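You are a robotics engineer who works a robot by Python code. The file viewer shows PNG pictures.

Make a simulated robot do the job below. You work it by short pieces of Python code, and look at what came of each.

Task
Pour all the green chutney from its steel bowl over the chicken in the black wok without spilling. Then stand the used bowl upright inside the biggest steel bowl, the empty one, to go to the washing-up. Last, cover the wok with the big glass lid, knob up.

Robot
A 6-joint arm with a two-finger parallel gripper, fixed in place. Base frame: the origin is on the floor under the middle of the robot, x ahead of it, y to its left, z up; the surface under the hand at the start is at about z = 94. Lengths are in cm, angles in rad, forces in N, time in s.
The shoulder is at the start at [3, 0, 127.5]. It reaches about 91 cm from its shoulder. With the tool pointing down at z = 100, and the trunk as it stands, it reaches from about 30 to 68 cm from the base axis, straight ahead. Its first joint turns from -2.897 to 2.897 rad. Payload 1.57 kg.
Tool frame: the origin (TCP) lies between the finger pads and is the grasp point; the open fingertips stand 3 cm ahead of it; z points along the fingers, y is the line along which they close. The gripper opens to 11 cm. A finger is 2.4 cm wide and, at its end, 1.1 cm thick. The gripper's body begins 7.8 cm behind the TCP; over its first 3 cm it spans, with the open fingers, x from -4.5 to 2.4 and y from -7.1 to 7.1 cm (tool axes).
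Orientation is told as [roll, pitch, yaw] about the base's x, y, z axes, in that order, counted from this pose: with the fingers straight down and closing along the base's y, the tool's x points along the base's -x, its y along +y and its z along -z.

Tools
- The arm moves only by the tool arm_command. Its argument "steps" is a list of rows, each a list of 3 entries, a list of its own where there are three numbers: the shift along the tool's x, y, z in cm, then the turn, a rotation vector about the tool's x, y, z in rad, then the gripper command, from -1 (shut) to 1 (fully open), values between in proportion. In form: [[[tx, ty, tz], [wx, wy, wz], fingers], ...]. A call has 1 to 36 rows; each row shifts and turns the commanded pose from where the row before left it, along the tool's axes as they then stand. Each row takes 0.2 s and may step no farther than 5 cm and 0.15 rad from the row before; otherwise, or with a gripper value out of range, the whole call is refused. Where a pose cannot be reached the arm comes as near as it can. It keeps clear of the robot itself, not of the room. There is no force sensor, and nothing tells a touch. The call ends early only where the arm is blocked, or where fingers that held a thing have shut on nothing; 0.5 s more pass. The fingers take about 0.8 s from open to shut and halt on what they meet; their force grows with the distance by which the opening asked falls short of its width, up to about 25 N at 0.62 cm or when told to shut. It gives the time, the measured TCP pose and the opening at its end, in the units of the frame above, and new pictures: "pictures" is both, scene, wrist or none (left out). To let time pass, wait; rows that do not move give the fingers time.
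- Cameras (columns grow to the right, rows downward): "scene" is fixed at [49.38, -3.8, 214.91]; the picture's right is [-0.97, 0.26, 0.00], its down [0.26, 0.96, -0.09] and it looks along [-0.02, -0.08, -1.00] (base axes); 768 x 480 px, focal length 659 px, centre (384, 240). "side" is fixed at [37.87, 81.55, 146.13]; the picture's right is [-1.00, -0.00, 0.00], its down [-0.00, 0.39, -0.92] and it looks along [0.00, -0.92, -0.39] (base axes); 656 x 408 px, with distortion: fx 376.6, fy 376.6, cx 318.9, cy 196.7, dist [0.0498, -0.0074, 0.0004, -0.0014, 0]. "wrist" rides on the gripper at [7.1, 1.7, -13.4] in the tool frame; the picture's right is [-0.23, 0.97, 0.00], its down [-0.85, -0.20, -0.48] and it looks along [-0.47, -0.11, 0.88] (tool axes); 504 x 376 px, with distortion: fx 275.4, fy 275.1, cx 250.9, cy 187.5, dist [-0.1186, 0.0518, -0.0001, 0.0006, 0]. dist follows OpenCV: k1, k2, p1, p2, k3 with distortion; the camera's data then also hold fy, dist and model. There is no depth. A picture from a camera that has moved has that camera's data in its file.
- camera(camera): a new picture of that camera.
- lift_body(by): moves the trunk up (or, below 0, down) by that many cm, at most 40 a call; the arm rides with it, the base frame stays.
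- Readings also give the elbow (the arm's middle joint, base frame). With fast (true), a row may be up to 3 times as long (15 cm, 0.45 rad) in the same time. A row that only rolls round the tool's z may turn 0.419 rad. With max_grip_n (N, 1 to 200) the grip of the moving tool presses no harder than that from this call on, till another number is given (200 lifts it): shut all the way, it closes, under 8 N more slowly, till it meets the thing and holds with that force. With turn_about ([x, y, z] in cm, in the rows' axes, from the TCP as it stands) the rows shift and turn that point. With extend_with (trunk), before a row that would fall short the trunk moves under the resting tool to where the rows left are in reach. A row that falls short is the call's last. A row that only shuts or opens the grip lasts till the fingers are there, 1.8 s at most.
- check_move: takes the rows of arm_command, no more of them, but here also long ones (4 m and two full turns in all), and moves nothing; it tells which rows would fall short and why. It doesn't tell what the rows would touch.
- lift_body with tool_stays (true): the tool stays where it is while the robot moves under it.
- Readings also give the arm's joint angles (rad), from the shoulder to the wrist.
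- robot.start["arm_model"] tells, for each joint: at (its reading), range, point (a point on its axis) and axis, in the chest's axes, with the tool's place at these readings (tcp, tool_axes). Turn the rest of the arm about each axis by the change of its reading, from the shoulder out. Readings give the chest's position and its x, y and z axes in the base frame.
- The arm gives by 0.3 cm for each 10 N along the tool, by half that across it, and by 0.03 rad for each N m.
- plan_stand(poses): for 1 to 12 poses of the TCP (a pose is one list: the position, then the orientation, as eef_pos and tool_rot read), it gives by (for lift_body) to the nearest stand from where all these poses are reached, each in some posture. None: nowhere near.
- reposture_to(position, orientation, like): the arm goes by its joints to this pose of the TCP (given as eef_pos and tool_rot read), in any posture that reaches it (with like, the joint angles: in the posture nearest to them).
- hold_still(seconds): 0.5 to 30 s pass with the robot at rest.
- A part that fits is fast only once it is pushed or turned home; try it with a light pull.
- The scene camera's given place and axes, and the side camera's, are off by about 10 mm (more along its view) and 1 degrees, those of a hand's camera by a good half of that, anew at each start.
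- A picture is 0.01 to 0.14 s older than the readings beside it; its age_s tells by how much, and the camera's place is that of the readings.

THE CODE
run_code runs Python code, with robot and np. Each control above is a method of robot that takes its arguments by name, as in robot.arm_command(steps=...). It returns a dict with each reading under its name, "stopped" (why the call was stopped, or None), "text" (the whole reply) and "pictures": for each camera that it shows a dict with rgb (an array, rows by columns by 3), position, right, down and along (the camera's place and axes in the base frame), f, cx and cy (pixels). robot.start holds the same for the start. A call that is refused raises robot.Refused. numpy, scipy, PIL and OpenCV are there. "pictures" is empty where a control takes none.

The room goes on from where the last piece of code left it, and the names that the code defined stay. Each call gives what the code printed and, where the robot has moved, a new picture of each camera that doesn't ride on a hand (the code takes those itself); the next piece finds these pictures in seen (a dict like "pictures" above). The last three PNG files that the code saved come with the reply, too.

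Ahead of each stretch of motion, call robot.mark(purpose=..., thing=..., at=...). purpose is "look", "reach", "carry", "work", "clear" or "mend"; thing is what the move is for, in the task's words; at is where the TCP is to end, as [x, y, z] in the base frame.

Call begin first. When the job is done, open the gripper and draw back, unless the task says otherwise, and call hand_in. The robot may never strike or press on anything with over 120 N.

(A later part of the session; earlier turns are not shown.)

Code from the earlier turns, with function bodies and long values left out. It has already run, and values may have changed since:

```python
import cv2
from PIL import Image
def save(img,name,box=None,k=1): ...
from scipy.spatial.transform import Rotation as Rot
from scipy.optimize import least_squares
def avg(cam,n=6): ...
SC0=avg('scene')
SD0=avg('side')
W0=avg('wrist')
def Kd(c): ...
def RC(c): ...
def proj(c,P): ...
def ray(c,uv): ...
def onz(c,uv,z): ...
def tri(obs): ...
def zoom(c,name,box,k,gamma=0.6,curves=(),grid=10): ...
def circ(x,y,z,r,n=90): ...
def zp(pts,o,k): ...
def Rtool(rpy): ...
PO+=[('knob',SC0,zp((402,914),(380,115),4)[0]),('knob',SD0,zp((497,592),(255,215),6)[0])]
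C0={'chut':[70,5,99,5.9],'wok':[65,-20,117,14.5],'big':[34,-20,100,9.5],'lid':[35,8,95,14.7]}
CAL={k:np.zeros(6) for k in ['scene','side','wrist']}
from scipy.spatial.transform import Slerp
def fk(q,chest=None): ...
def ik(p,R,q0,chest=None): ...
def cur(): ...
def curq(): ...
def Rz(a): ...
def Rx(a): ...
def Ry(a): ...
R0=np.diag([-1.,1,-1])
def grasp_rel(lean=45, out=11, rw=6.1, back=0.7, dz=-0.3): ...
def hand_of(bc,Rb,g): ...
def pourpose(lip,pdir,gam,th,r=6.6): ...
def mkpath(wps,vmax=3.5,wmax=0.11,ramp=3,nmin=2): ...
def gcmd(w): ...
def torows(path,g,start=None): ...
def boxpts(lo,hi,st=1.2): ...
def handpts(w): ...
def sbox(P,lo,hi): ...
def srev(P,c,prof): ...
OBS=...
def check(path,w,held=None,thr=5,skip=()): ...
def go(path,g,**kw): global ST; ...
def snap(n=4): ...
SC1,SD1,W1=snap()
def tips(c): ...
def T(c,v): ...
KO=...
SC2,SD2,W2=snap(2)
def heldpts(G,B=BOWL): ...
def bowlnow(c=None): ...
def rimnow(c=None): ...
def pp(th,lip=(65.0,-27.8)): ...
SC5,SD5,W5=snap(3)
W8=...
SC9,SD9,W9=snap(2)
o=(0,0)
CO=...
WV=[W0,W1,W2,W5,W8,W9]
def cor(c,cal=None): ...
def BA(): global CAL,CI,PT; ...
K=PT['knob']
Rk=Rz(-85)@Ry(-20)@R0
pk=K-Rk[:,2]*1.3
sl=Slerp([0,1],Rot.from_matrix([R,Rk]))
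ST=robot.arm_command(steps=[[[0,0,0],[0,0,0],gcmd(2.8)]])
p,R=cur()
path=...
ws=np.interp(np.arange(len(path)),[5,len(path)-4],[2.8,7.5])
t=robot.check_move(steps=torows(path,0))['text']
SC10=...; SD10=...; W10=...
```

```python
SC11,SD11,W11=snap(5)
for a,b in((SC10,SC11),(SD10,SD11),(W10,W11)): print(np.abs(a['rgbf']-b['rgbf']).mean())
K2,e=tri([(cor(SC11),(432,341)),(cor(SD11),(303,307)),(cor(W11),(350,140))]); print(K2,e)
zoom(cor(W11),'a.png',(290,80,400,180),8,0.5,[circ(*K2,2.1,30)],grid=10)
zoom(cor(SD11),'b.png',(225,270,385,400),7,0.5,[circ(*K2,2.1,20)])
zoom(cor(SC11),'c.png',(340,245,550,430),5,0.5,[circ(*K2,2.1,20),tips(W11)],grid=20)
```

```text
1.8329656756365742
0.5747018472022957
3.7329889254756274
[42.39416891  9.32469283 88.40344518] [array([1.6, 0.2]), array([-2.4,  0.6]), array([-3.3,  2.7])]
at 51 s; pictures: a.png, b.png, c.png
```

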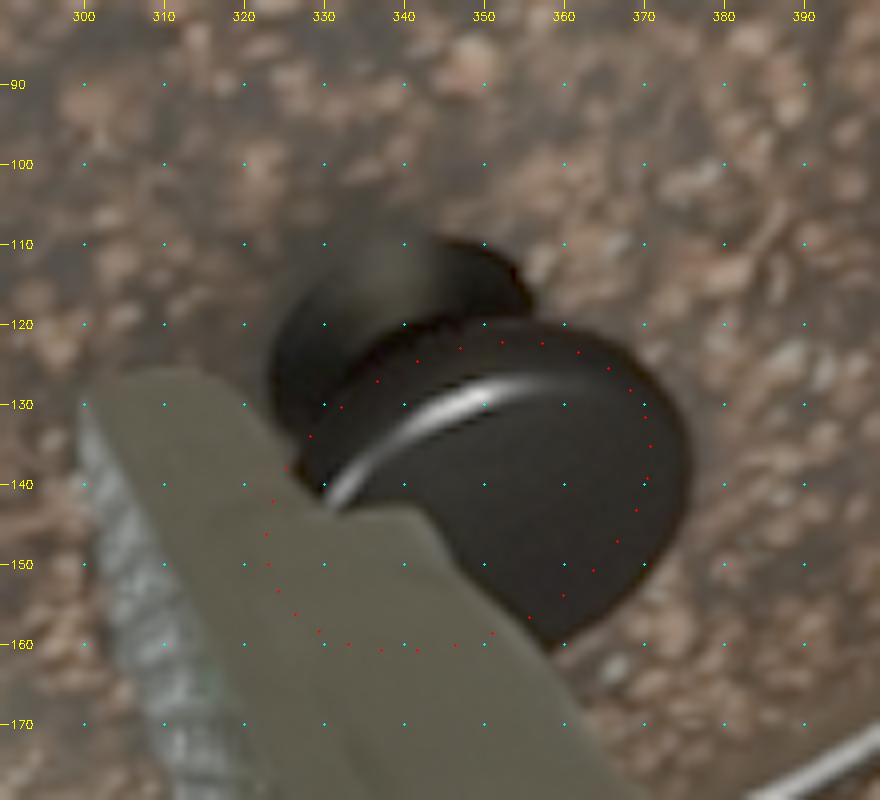

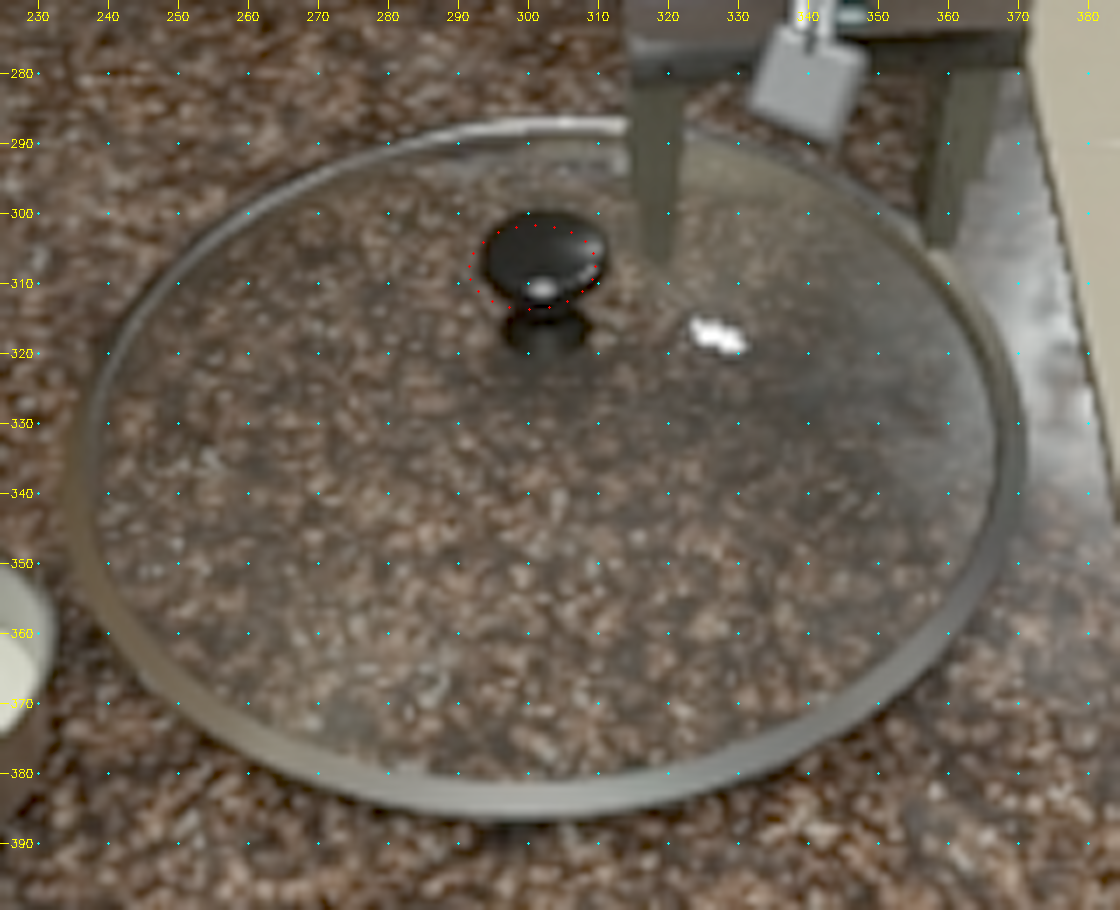

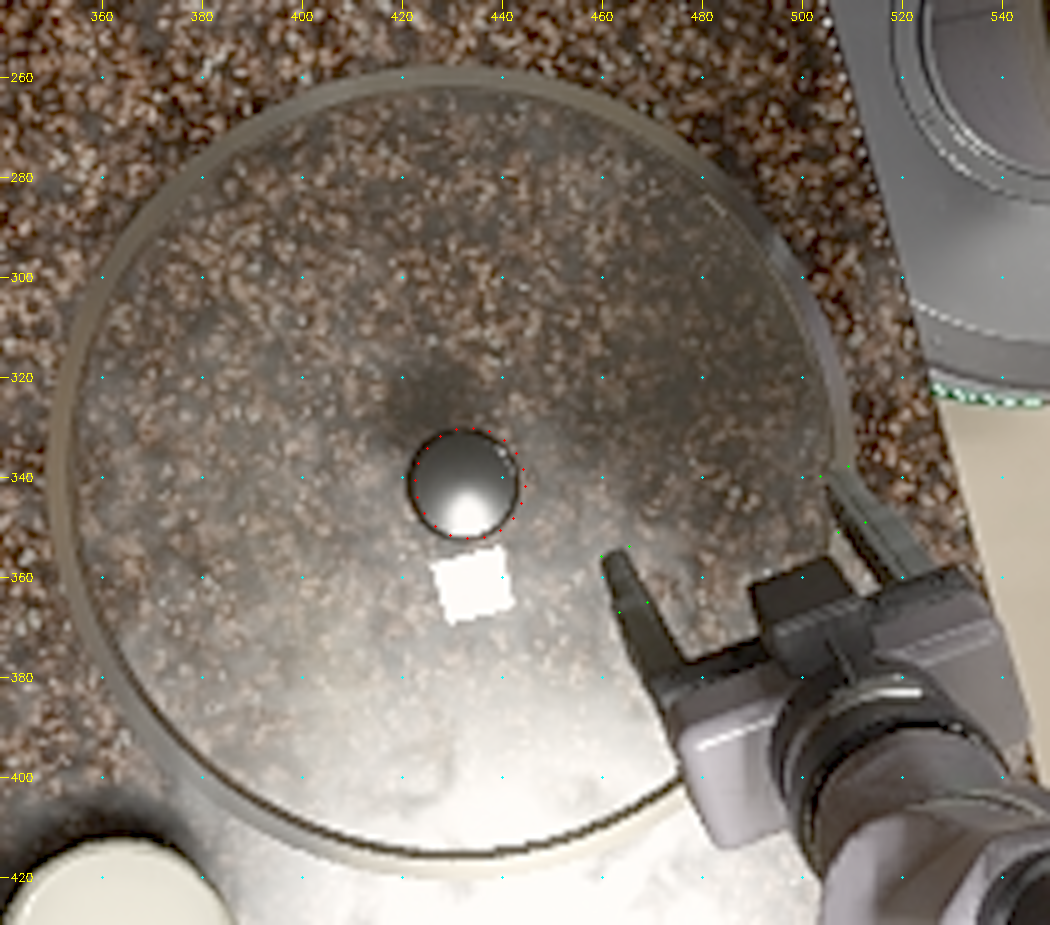

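```python
SC12,SD12,W12=snap(5)
def crop(c,b,k): return cv2.resize(255*(c['rgbf'][b[1]:b[3],b[0]:b[2]]/255)**.5,None,fx=k,fy=k,interpolation=cv2.INTER_CUBIC).clip(0,255).astype(np.uint8)
Image.fromarray(np.vstack([np.hstack([crop(a,(412,321,452,361),8),crop(b,(283,290,323,330),8),crop(c,(310,95,390,175),4)]) for a,b,c in((SC10,SD10,W10),(SC11,SD11,W11),(SC12,SD12,W12))])).save('a.png')
for z in (88.5,89,89.5):
    print(z,onz(cor(SC12),(432.3,341.3),z).round(2),onz(cor(SD12),(302.4,306.3),z).round(2),onz(cor(W12),(351,140.5),z).round(2))
print(onz(cor(SC0),zp((402,914),(380,115),4),89),onz(cor(SD0),zp((497,592),(255,215),6),89))
print(SD12['position'],SD0['position'],SD12['age_s'],SC12['age_s'])
zoom(cor(SD12),'b.png',(225,270,385,400),7,0.5,[circ(42.6,9.4,88.9,2.1,20),circ(42.6,9.4,82.6,16.1)])
zoom(cor(W12),'c.png',(0,0,504,376),3,0.6,[circ(42.6,9.4,88.9,2.1,20),circ(42.6,9.4,82.6,16.1,180),tips(W12)],grid=20)
```

```text
88.5 [[42.64  9.27 88.5 ]] [[41.99  9.   88.5 ]] [[42.7   9.59 88.5 ]]
89 [[42.66  9.22 89.  ]] [[41.95  9.61 89.  ]] [[42.48 10.03 89.  ]]
89.5 [[42.69  9.17 89.5 ]] [[41.91 10.22 89.5 ]] [[42.25 10.46 89.5 ]]
[[33.98601311 11.83700115 89.        ]] [[33.98222692 11.94107501 89.        ]]
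[ 37.87  81.55 146.13] [ 37.87  81.55 146.13] 0.052 0.024
at 51 s; pictures: a.png, b.png, c.png
```

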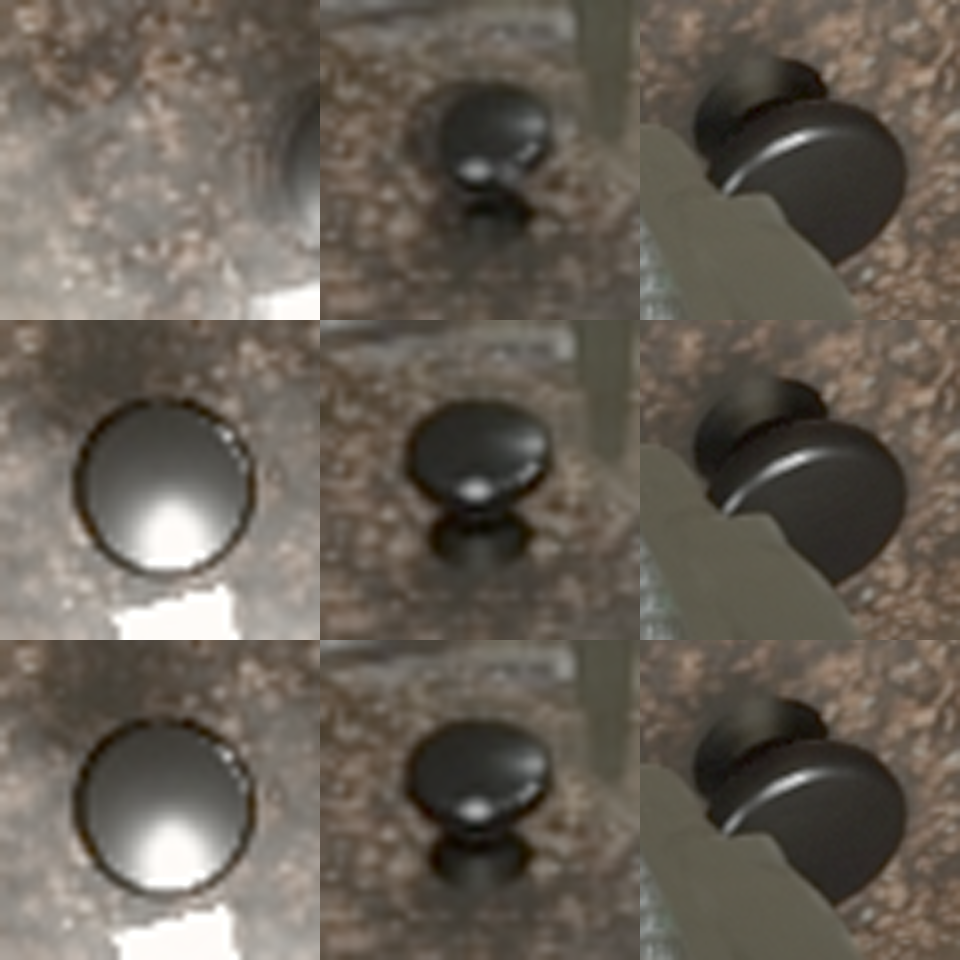

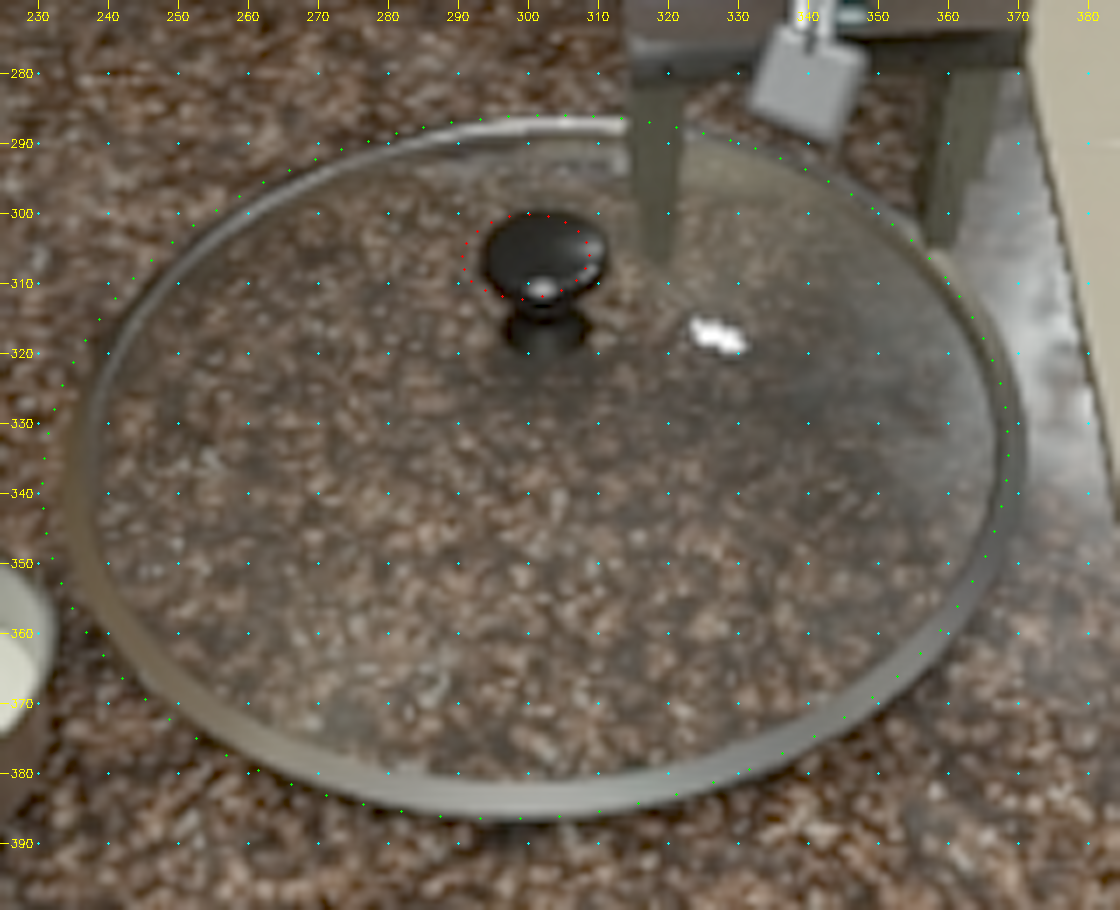

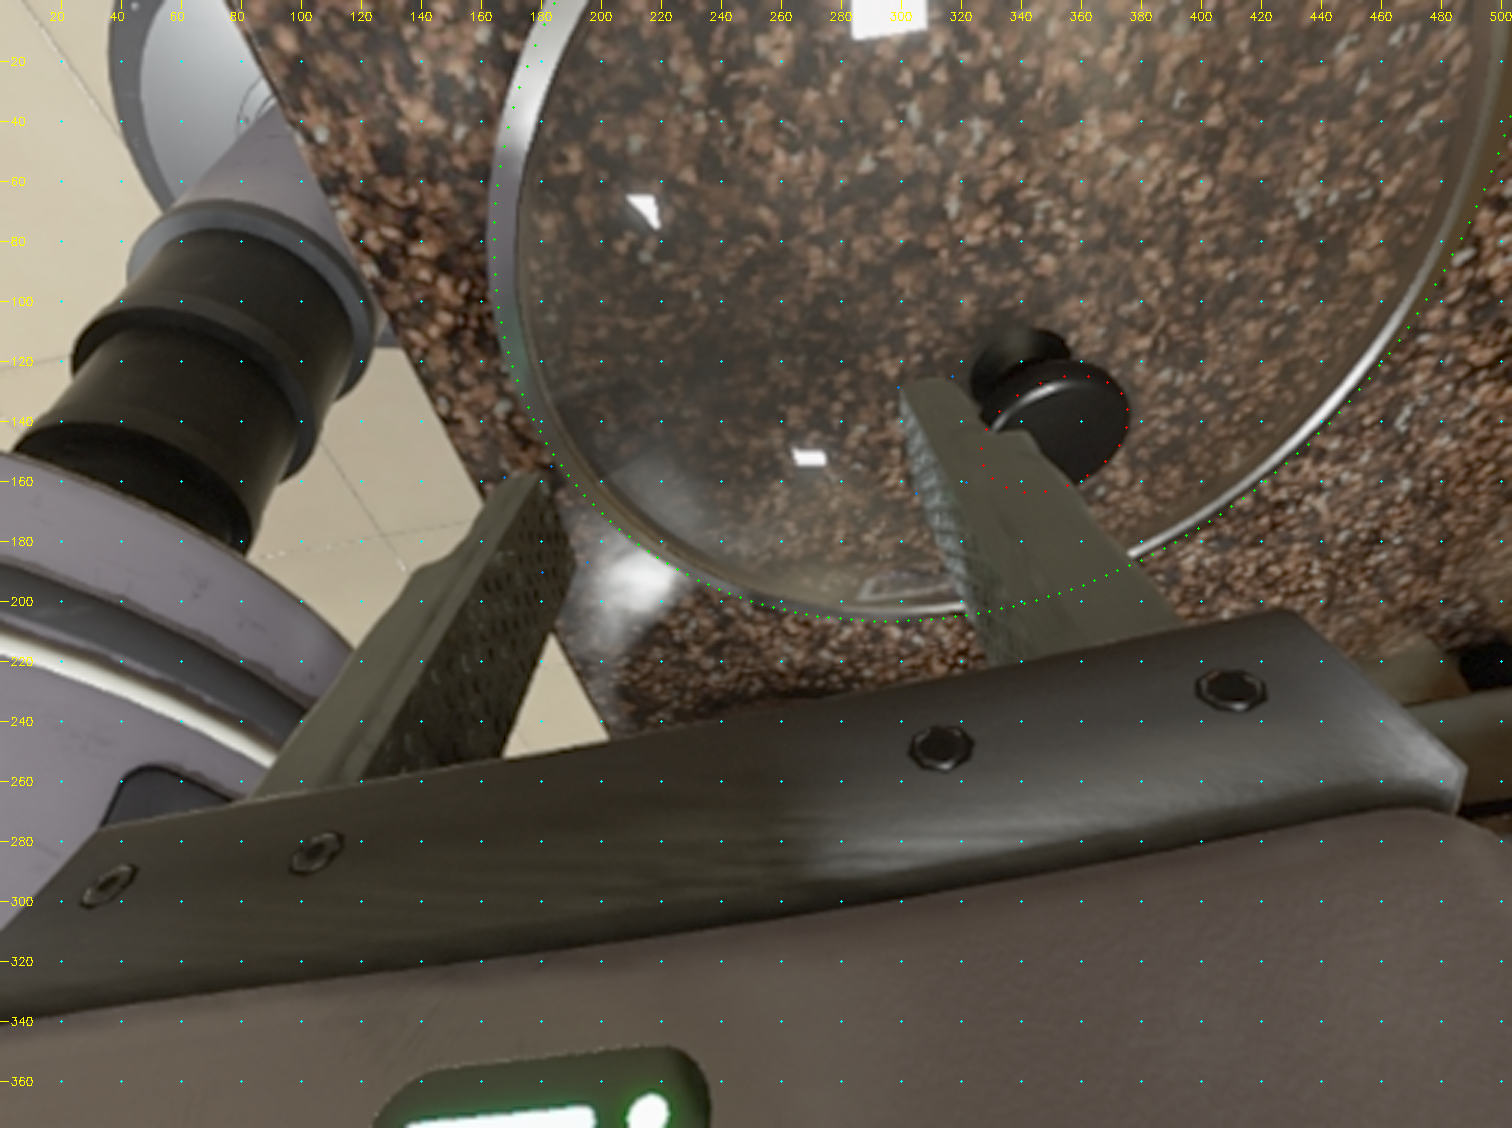

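```python
ST=robot.hold_still(seconds=0.6); print(ST['time'])
SC13,SD13,W13=snap(5)
Image.fromarray(np.vstack([np.hstack([crop(a,(412,321,452,361),8),crop(b,(283,290,323,330),8),crop(c,(310,95,390,175),4)]) for a,b,c in((SC12,SD12,W12),(SC13,SD13,W13))])).save('a.png')
zoom(cor(SD13),'b.png',(225,270,385,400),7,0.5,[circ(42.6,9.4,88.9,2.1,20),circ(42.6,9.4,82.6,16.1)])
zoom(cor(W13),'c.png',(0,0,504,376),3,0.6,[circ(42.6,9.4,88.9,2.1,20),circ(42.6,9.4,82.6,16.1,180),tips(W13)],grid=20)
```

```text
51.9
at 52 s; pictures: scene, side, a.png, b.png, c.png
```

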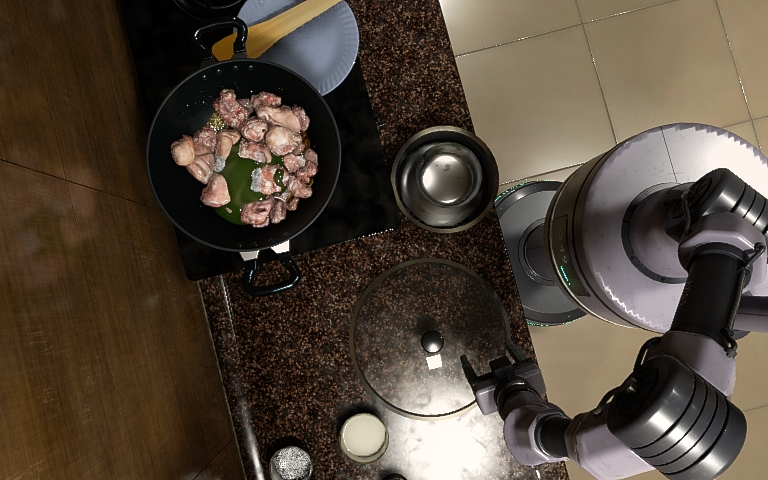

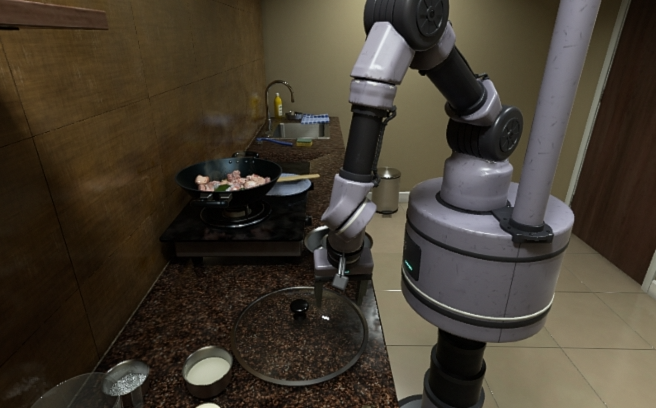

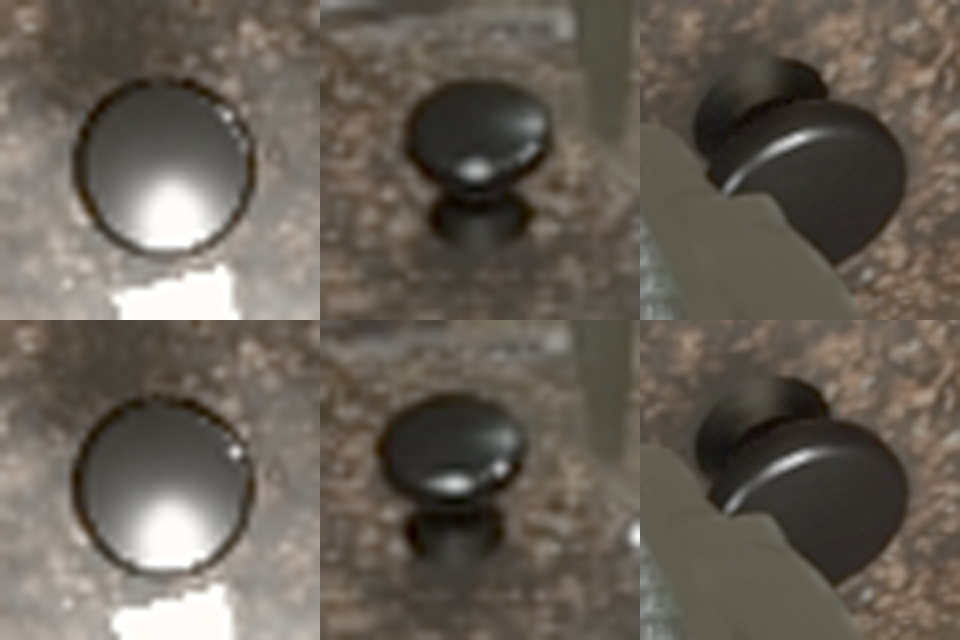

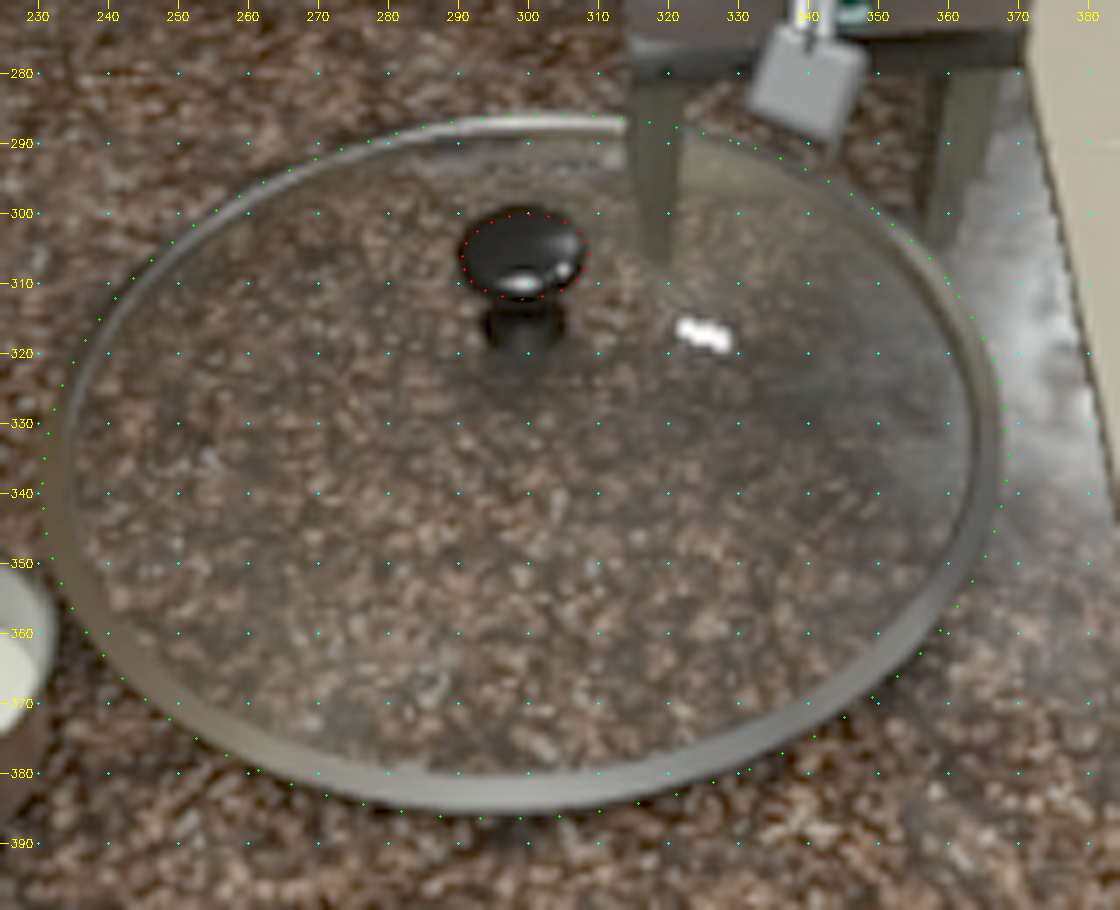

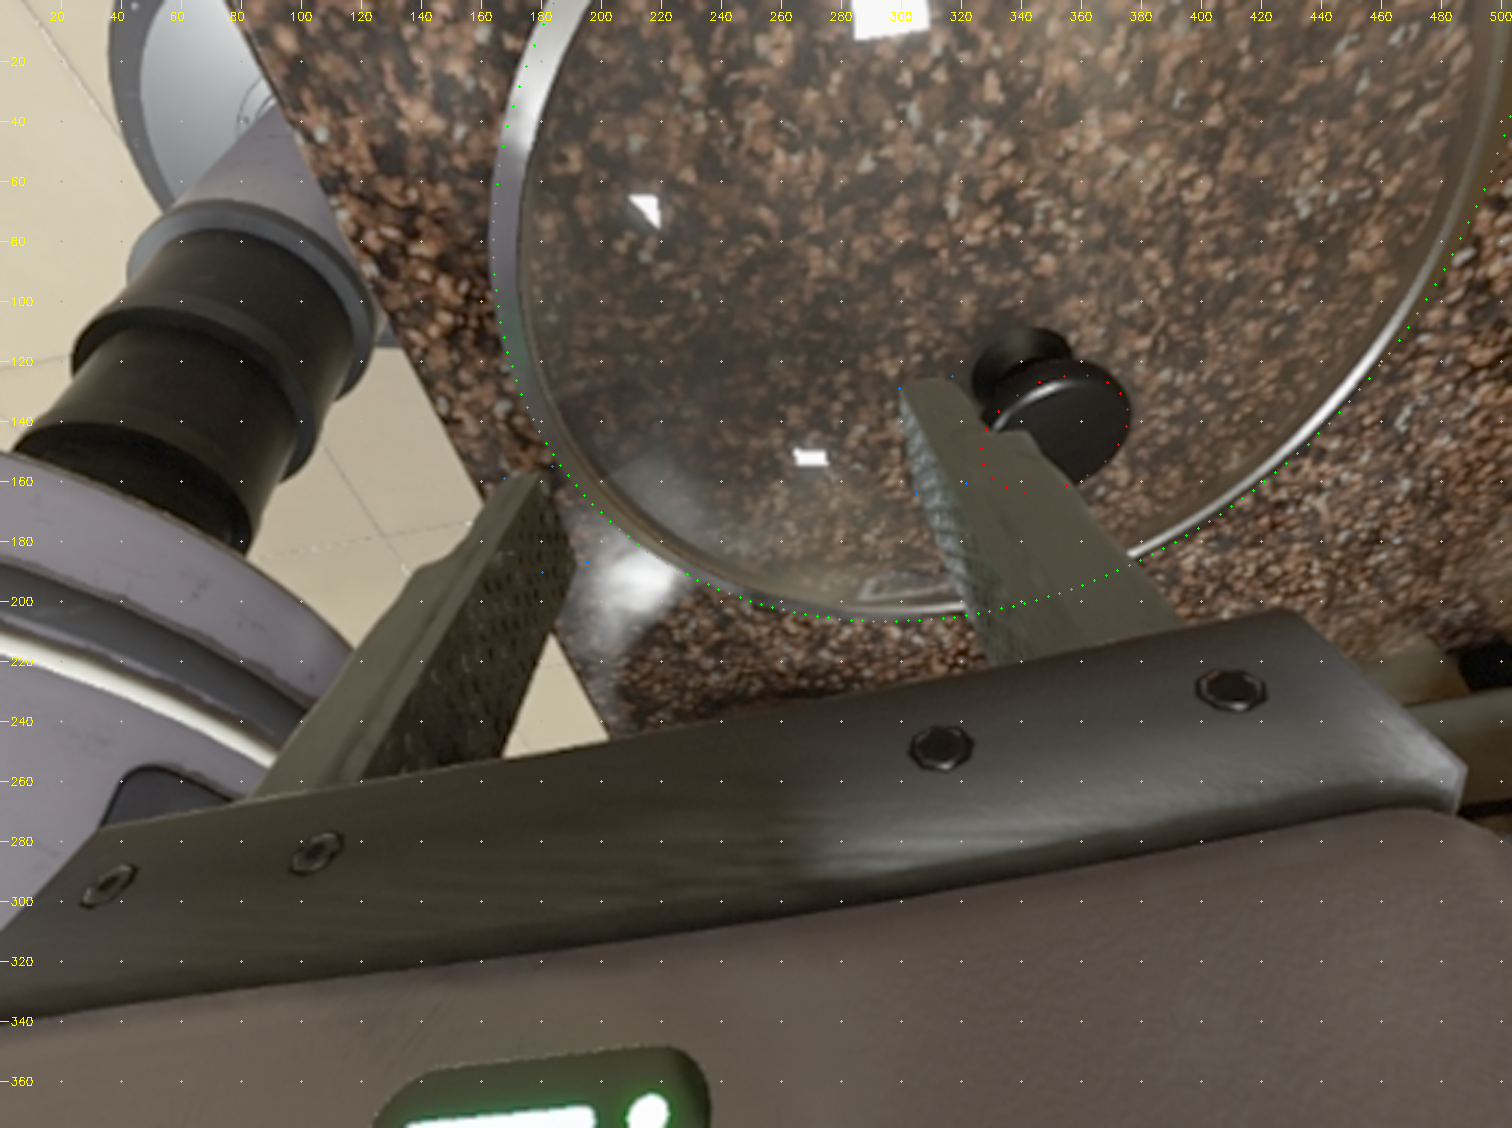

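```python
K=np.array([42.7,9.35,88.8]); LID=np.array([42.7,9.35,82.6,16.0])
OBS['lid']=lambda P:srev(P,LID,[(0,89.7),(2.1,89.1),(2.1,88.3),(1.5,86.1),(10,85),(16,83)])
Rk=Rz(-75)@Ry(-20)@R0; pk=K-Rk[:,2]*1.2
p,R=cur(); sl=Slerp([0,1],Rot.from_matrix([R,Rk]))
path=mkpath([(p,R),(pk-Rk[:,2]*5.6+[-1.5,.3,0],sl(.85).as_matrix()),(pk-Rk[:,2]*3,Rk),(pk,Rk)],vmax=2,ramp=3)
check(path,7.5)
robot.mark(purpose='reach',thing='knob of the big glass lid',at=pk.round(1).tolist())
go(path,gcmd(7.5))
SC14,SD14,W14=snap(3)
zoom(cor(W14),'a.png',(0,0,504,376),3,0.6,[circ(*K,2.1,30),circ(*LID,180),circ(K[0],K[1],86.1,1.5,30),tips(W14)],grid=20)
zoom(cor(SD14),'b.png',(250,250,350,340),9,0.5,[circ(*K,2.1,20),tips(W14)])
```

```text
rows 10 ik err 0.0 qmin [-0.64  0.8   1.92 -1.04  0.51  2.38] qmax [-0.44  1.    2.13 -0.82  0.59  2.61] dq [0.03 0.04 0.03 0.04 0.02 0.06]
{('fing', 'lid'): (0.9, 9), ('fing', 'counter'): (4.5, 9)}
time: 54.3
eef_pos: [42.85, 9.6, 89.96]
tool_rot: [-0.009, -0.351, -1.306]
grip_width: 7.49
joint angles: [-0.44, 1.009, 0.0, 1.902, -1.007, 0.525, 2.447]
elbow: [31.07, 12.89, 142.76]
joints allow a turn about the tool's z of: [0.524, -5.411]
trunk travel left (down, up): [-26.8, 32.2]
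chest position: [0.13, 0.05, 127.56]
chest axes: [[1.0, 0.0, 0.0], [0.0, 1.0, 0.0], [0.0, 0.0, 1.0]]
err [ 0.26 -0.15  0.03] [-0.004  0.008 -0.   ] stopped None
at 54 s; pictures: scene, side, a.png, b.png
```

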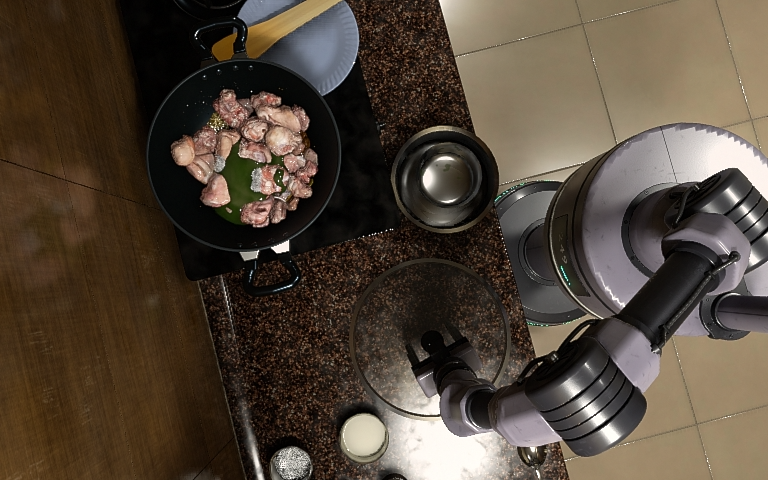

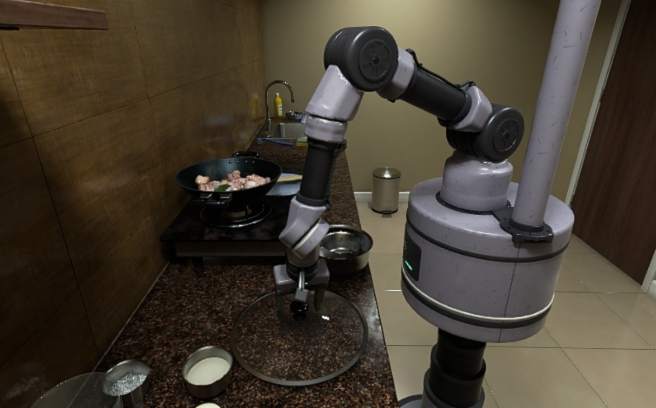

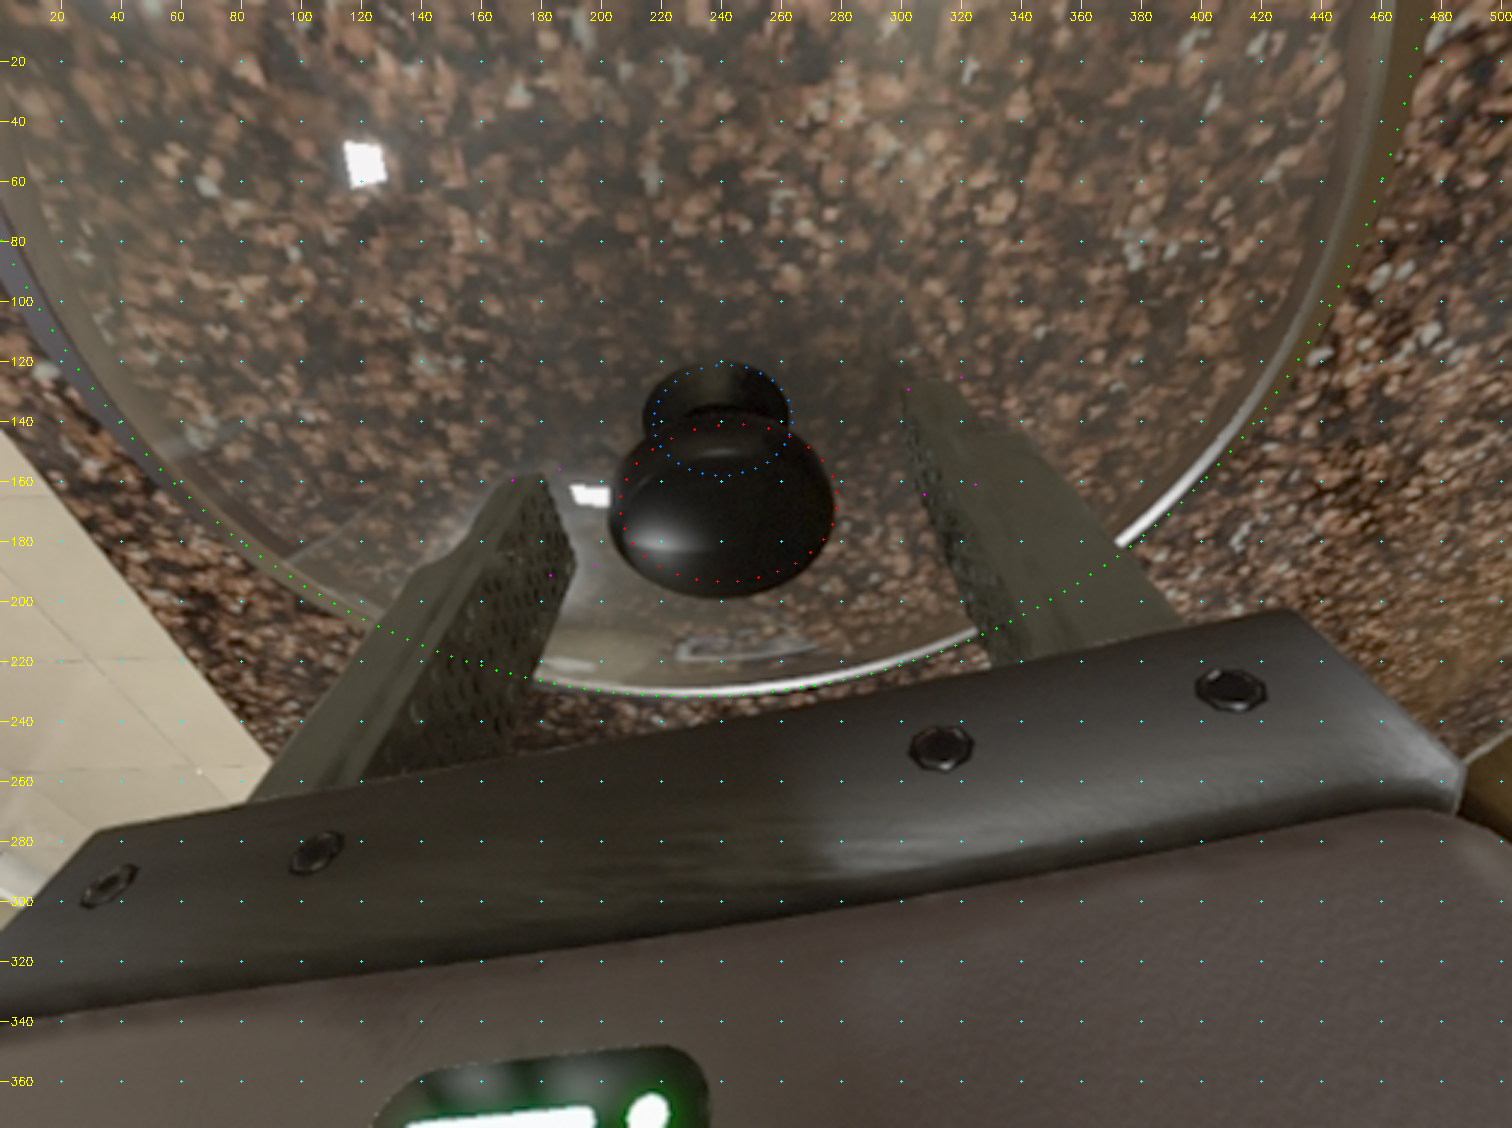

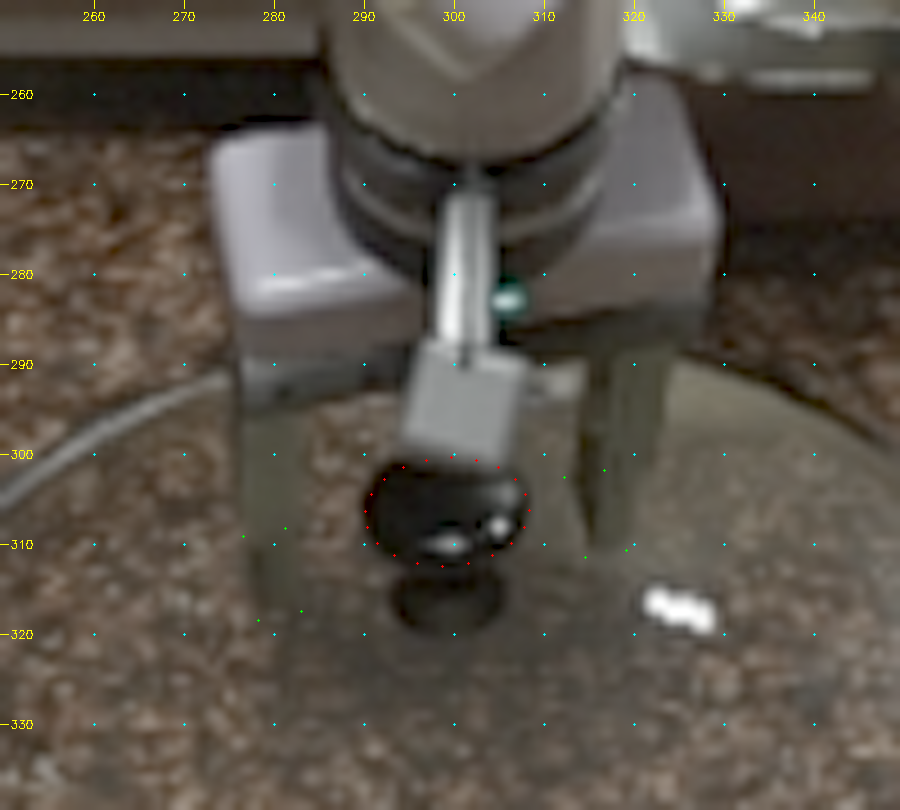

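```python
ST=robot.arm_command(steps=[[[0,0,0],[0,0,0],-1]]); print(ST['text'])
SC15,SD15,W15=snap(2)
p,R=cur(); kt=R.T@(K-p); print('knob in tool',kt); kt[1]=0; Kc=p+R@kt
lc=np.r_[Kc[:2],82.6]; Rl=Rz(-75); GL=(Rl.T@(p-lc),Rl.T@R)
LIDP=np.r_[circ(0,0,0,16,72),circ(0,0,-.6,15.3,72)]
def lidnow(c):
    p,R=c['tool']; Rb=R@GL[1].T; return circ(0,0,0,16,120)@Rb.T+p-Rb@GL[0]
if 3.5<ST['grip_width']<4.6:
    path=mkpath([(p,R),hand_of(lc+[0,0,2.5],Rl,GL),hand_of(lc+[.6,-.2,8],Rz(-74),GL)],vmax=1.6,ramp=3)
    robot.mark(purpose='carry',thing='big glass lid onto the wok',at=[65.4,-29.9,115.5])
    go(path,-1)
    SC16,SD16,W16=snap(3)
    zoom(cor(W15),'a.png',(0,0,504,260),2,0.6,[lidnow(W15)],grid=20)
    zoom(cor(W16),'b.png',(0,0,504,260),2,0.6,[lidnow(W16)],grid=20)
    zoom(cor(SD16),'c.png',(210,220,385,380),6,0.5,[lidnow(W16)],grid=0)
```

```text
time: 55.6
eef_pos: [42.8, 9.61, 89.96]
tool_rot: [-0.008, -0.352, -1.309]
grip_width: 4.33
joint angles: [-0.44, 1.009, 0.0, 1.902, -1.007, 0.525, 2.45]
elbow: [31.07, 12.89, 142.76]
joints allow a turn about the tool's z of: [0.524, -5.411]
trunk travel left (down, up): [-26.8, 32.2]
chest position: [0.13, 0.06, 127.56]
chest axes: [[1.0, 0.0, 0.0], [0.0, 1.0, -0.0001], [0.0, 0.0001, 1.0]]
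knob in tool [ 0.18849246 -0.15454739  1.16781236]
time: 57.7
eef_pos: [43.39, 9.6, 97.84]
tool_rot: [-0.007, -0.349, -1.289]
grip_width: 4.34
joint angles: [-0.431, 0.796, 0.0, 1.974, -0.869, 0.632, 2.199]
elbow: [27.51, 11.24, 149.37]
joints allow a turn about the tool's z of: [0.698, -5.236]
trunk travel left (down, up): [-26.8, 32.2]
chest position: [0.04, -0.03, 127.51]
chest axes: [[1.0, 0.0, -0.0005], [0.0, 1.0, -0.0001], [0.0005, 0.0001, 1.0]]
err [-0.01  0.19 -0.12] [ 0.003 -0.     0.003] stopped None
at 58 s; pictures: scene, side, a.png, b.png, c.png
```

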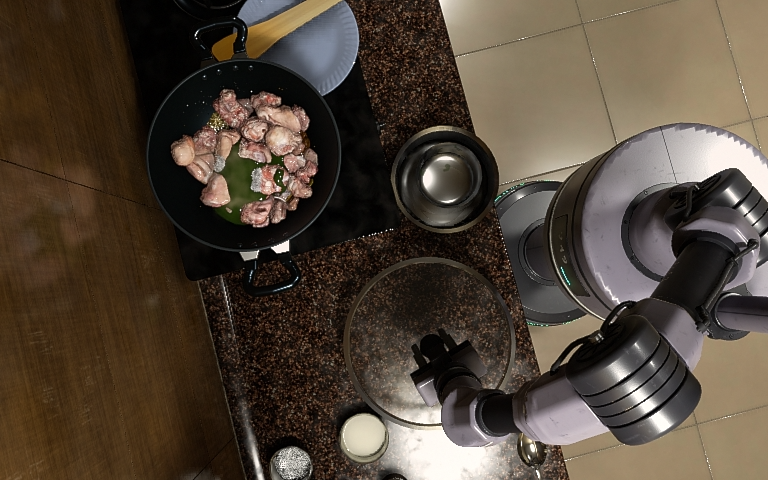

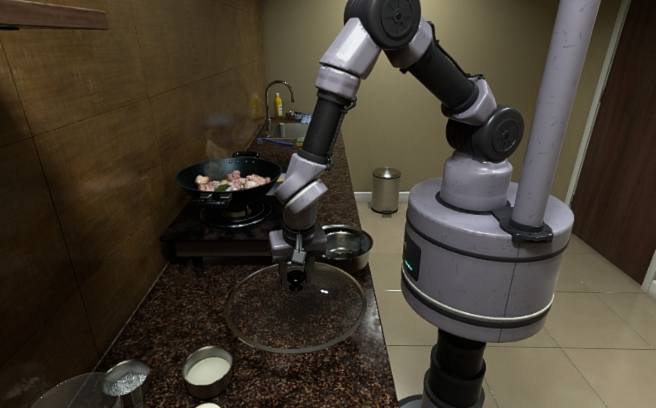

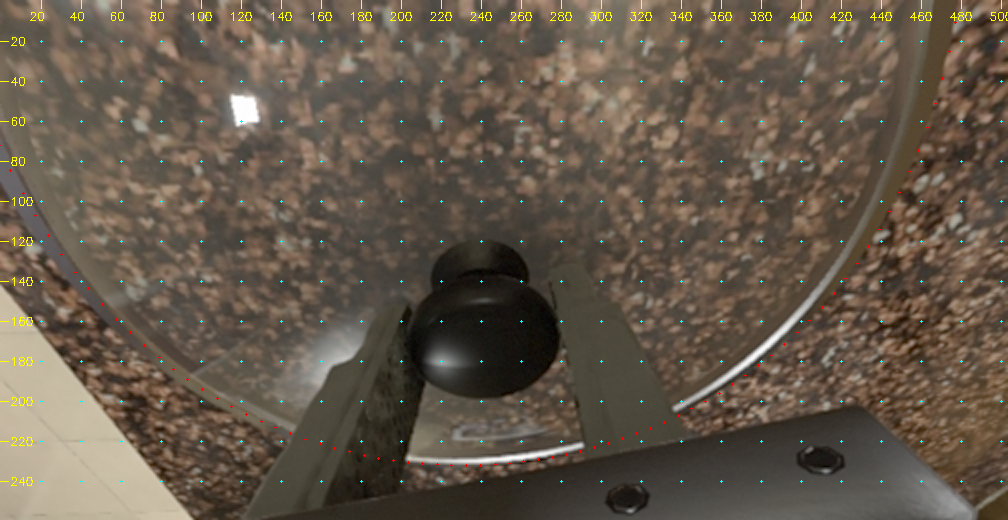

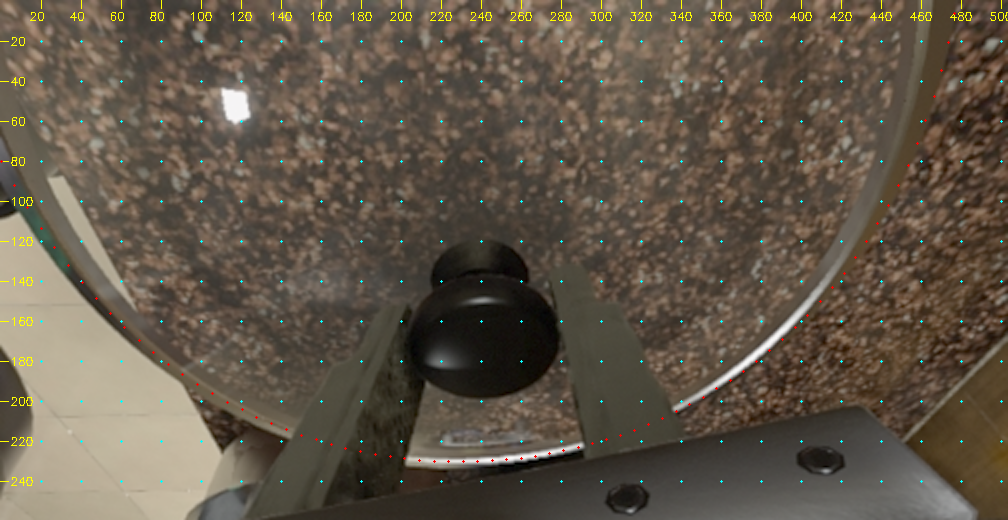

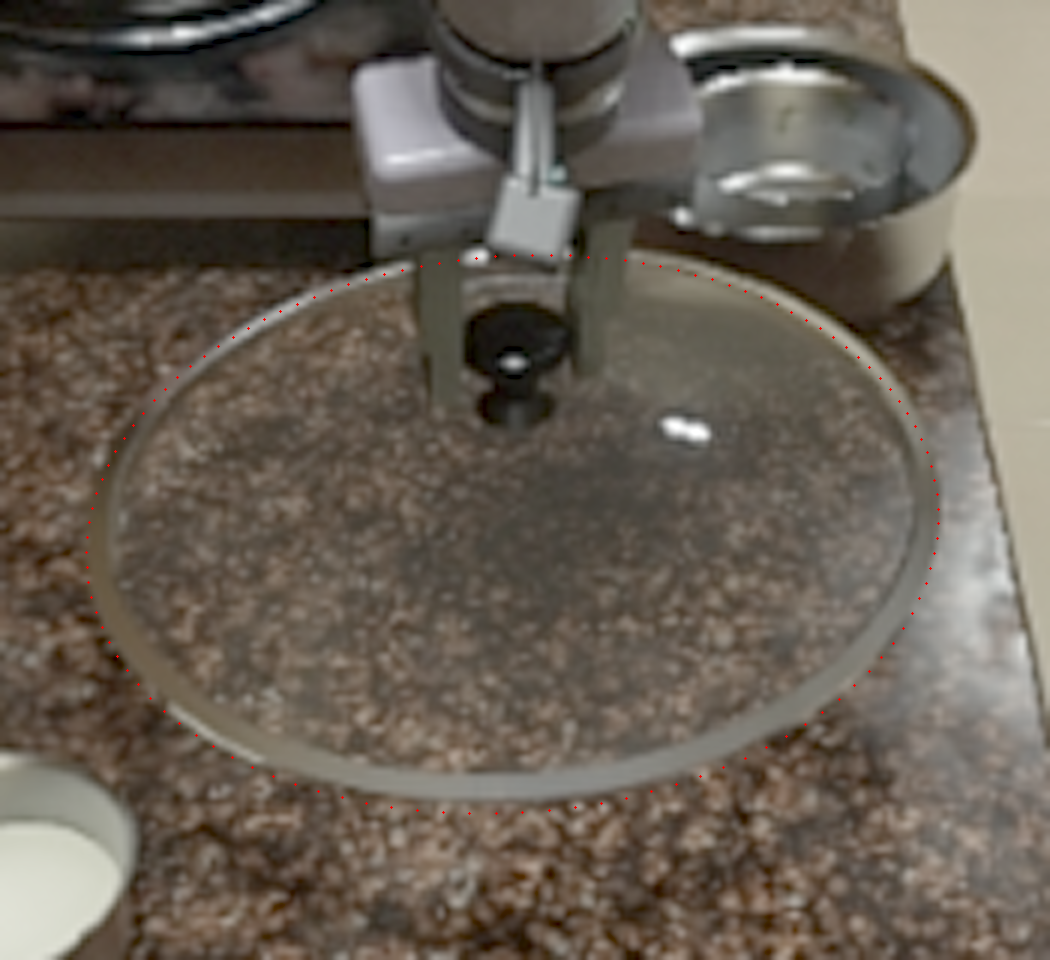

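```python
WK=CI['wok'][:3].copy()
path=mkpath([cur(),hand_of(np.array([44.5,7.5,104]),Rz(-70),GL),hand_of(np.array([47.5,1.5,112.5]),Rz(-64),GL),hand_of(np.array([56,-14,114.3]),Rz(-54),GL),hand_of(WK+[-1.6,2.6,5.3],Rz(-46),GL),hand_of(WK+[0,0,2.8],Rz(-45),GL)],vmax=2.7,wmax=0.05,ramp=4.5)
check(path,4.3,heldpts(GL,LIDP),skip=('lid',))
t=robot.check_move(steps=torows(path,-1))['text']; print(t)
if 'every row' in t:
    robot.mark(purpose='carry',thing='big glass lid onto the wok',at=hand_of(WK,Rz(-45),GL)[0].round(1).tolist())
    go(path,-1)
    SC17,SD17,W17=snap(3)
    zoom(cor(W17),'a.png',(0,0,504,260),3,0.6,[lidnow(W17),circ(*CI['wok'],120)],grid=20)
    zoom(cor(SD17),'b.png',(160,120,300,220),9,0.6,[lidnow(W17),circ(*CI['wok'],60)],grid=0)
    zoom(cor(SC17),'c.png',(130,35,360,265),5,0.6,[lidnow(W17),circ(*CI['wok'],60)],grid=0)
```

```text
rows 28 ik err 0.0 qmin [-0.43  0.33  0.87 -0.86  0.64  0.13] qmax [ 0.4   0.94  2.   -0.49  1.19  2.19] dq [0.06 0.07 0.12 0.02 0.05 0.1 ]
{('held', 'handle'): (1.3, 27), ('held', 'wok'): (2.4, 27), ('held', 'wall'): (3.3, 27), ('held', 'handle2'): (1.4, 27)}
every row is in reach
time: 64.7
eef_pos: [65.43, -30.0, 118.14]
tool_rot: [-0.01, -0.349, -0.783]
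grip_width: 4.34
joint angles: [0.401, 0.939, 0.0, 0.867, -0.487, 1.196, 0.117]
elbow: [30.61, -11.74, 144.99]
joints allow a turn about the tool's z of: [2.793, -3.142]
trunk travel left (down, up): [-26.8, 32.2]
chest position: [0.03, -0.07, 127.51]
chest axes: [[1.0, 0.0, -0.0004], [0.0, 1.0, 0.0003], [0.0004, -0.0003, 1.0]]
err [-0.1  -0.02  0.14] [0.001 0.003 0.002] stopped None
at 65 s; pictures: scene, side, a.png, b.png, c.png
```

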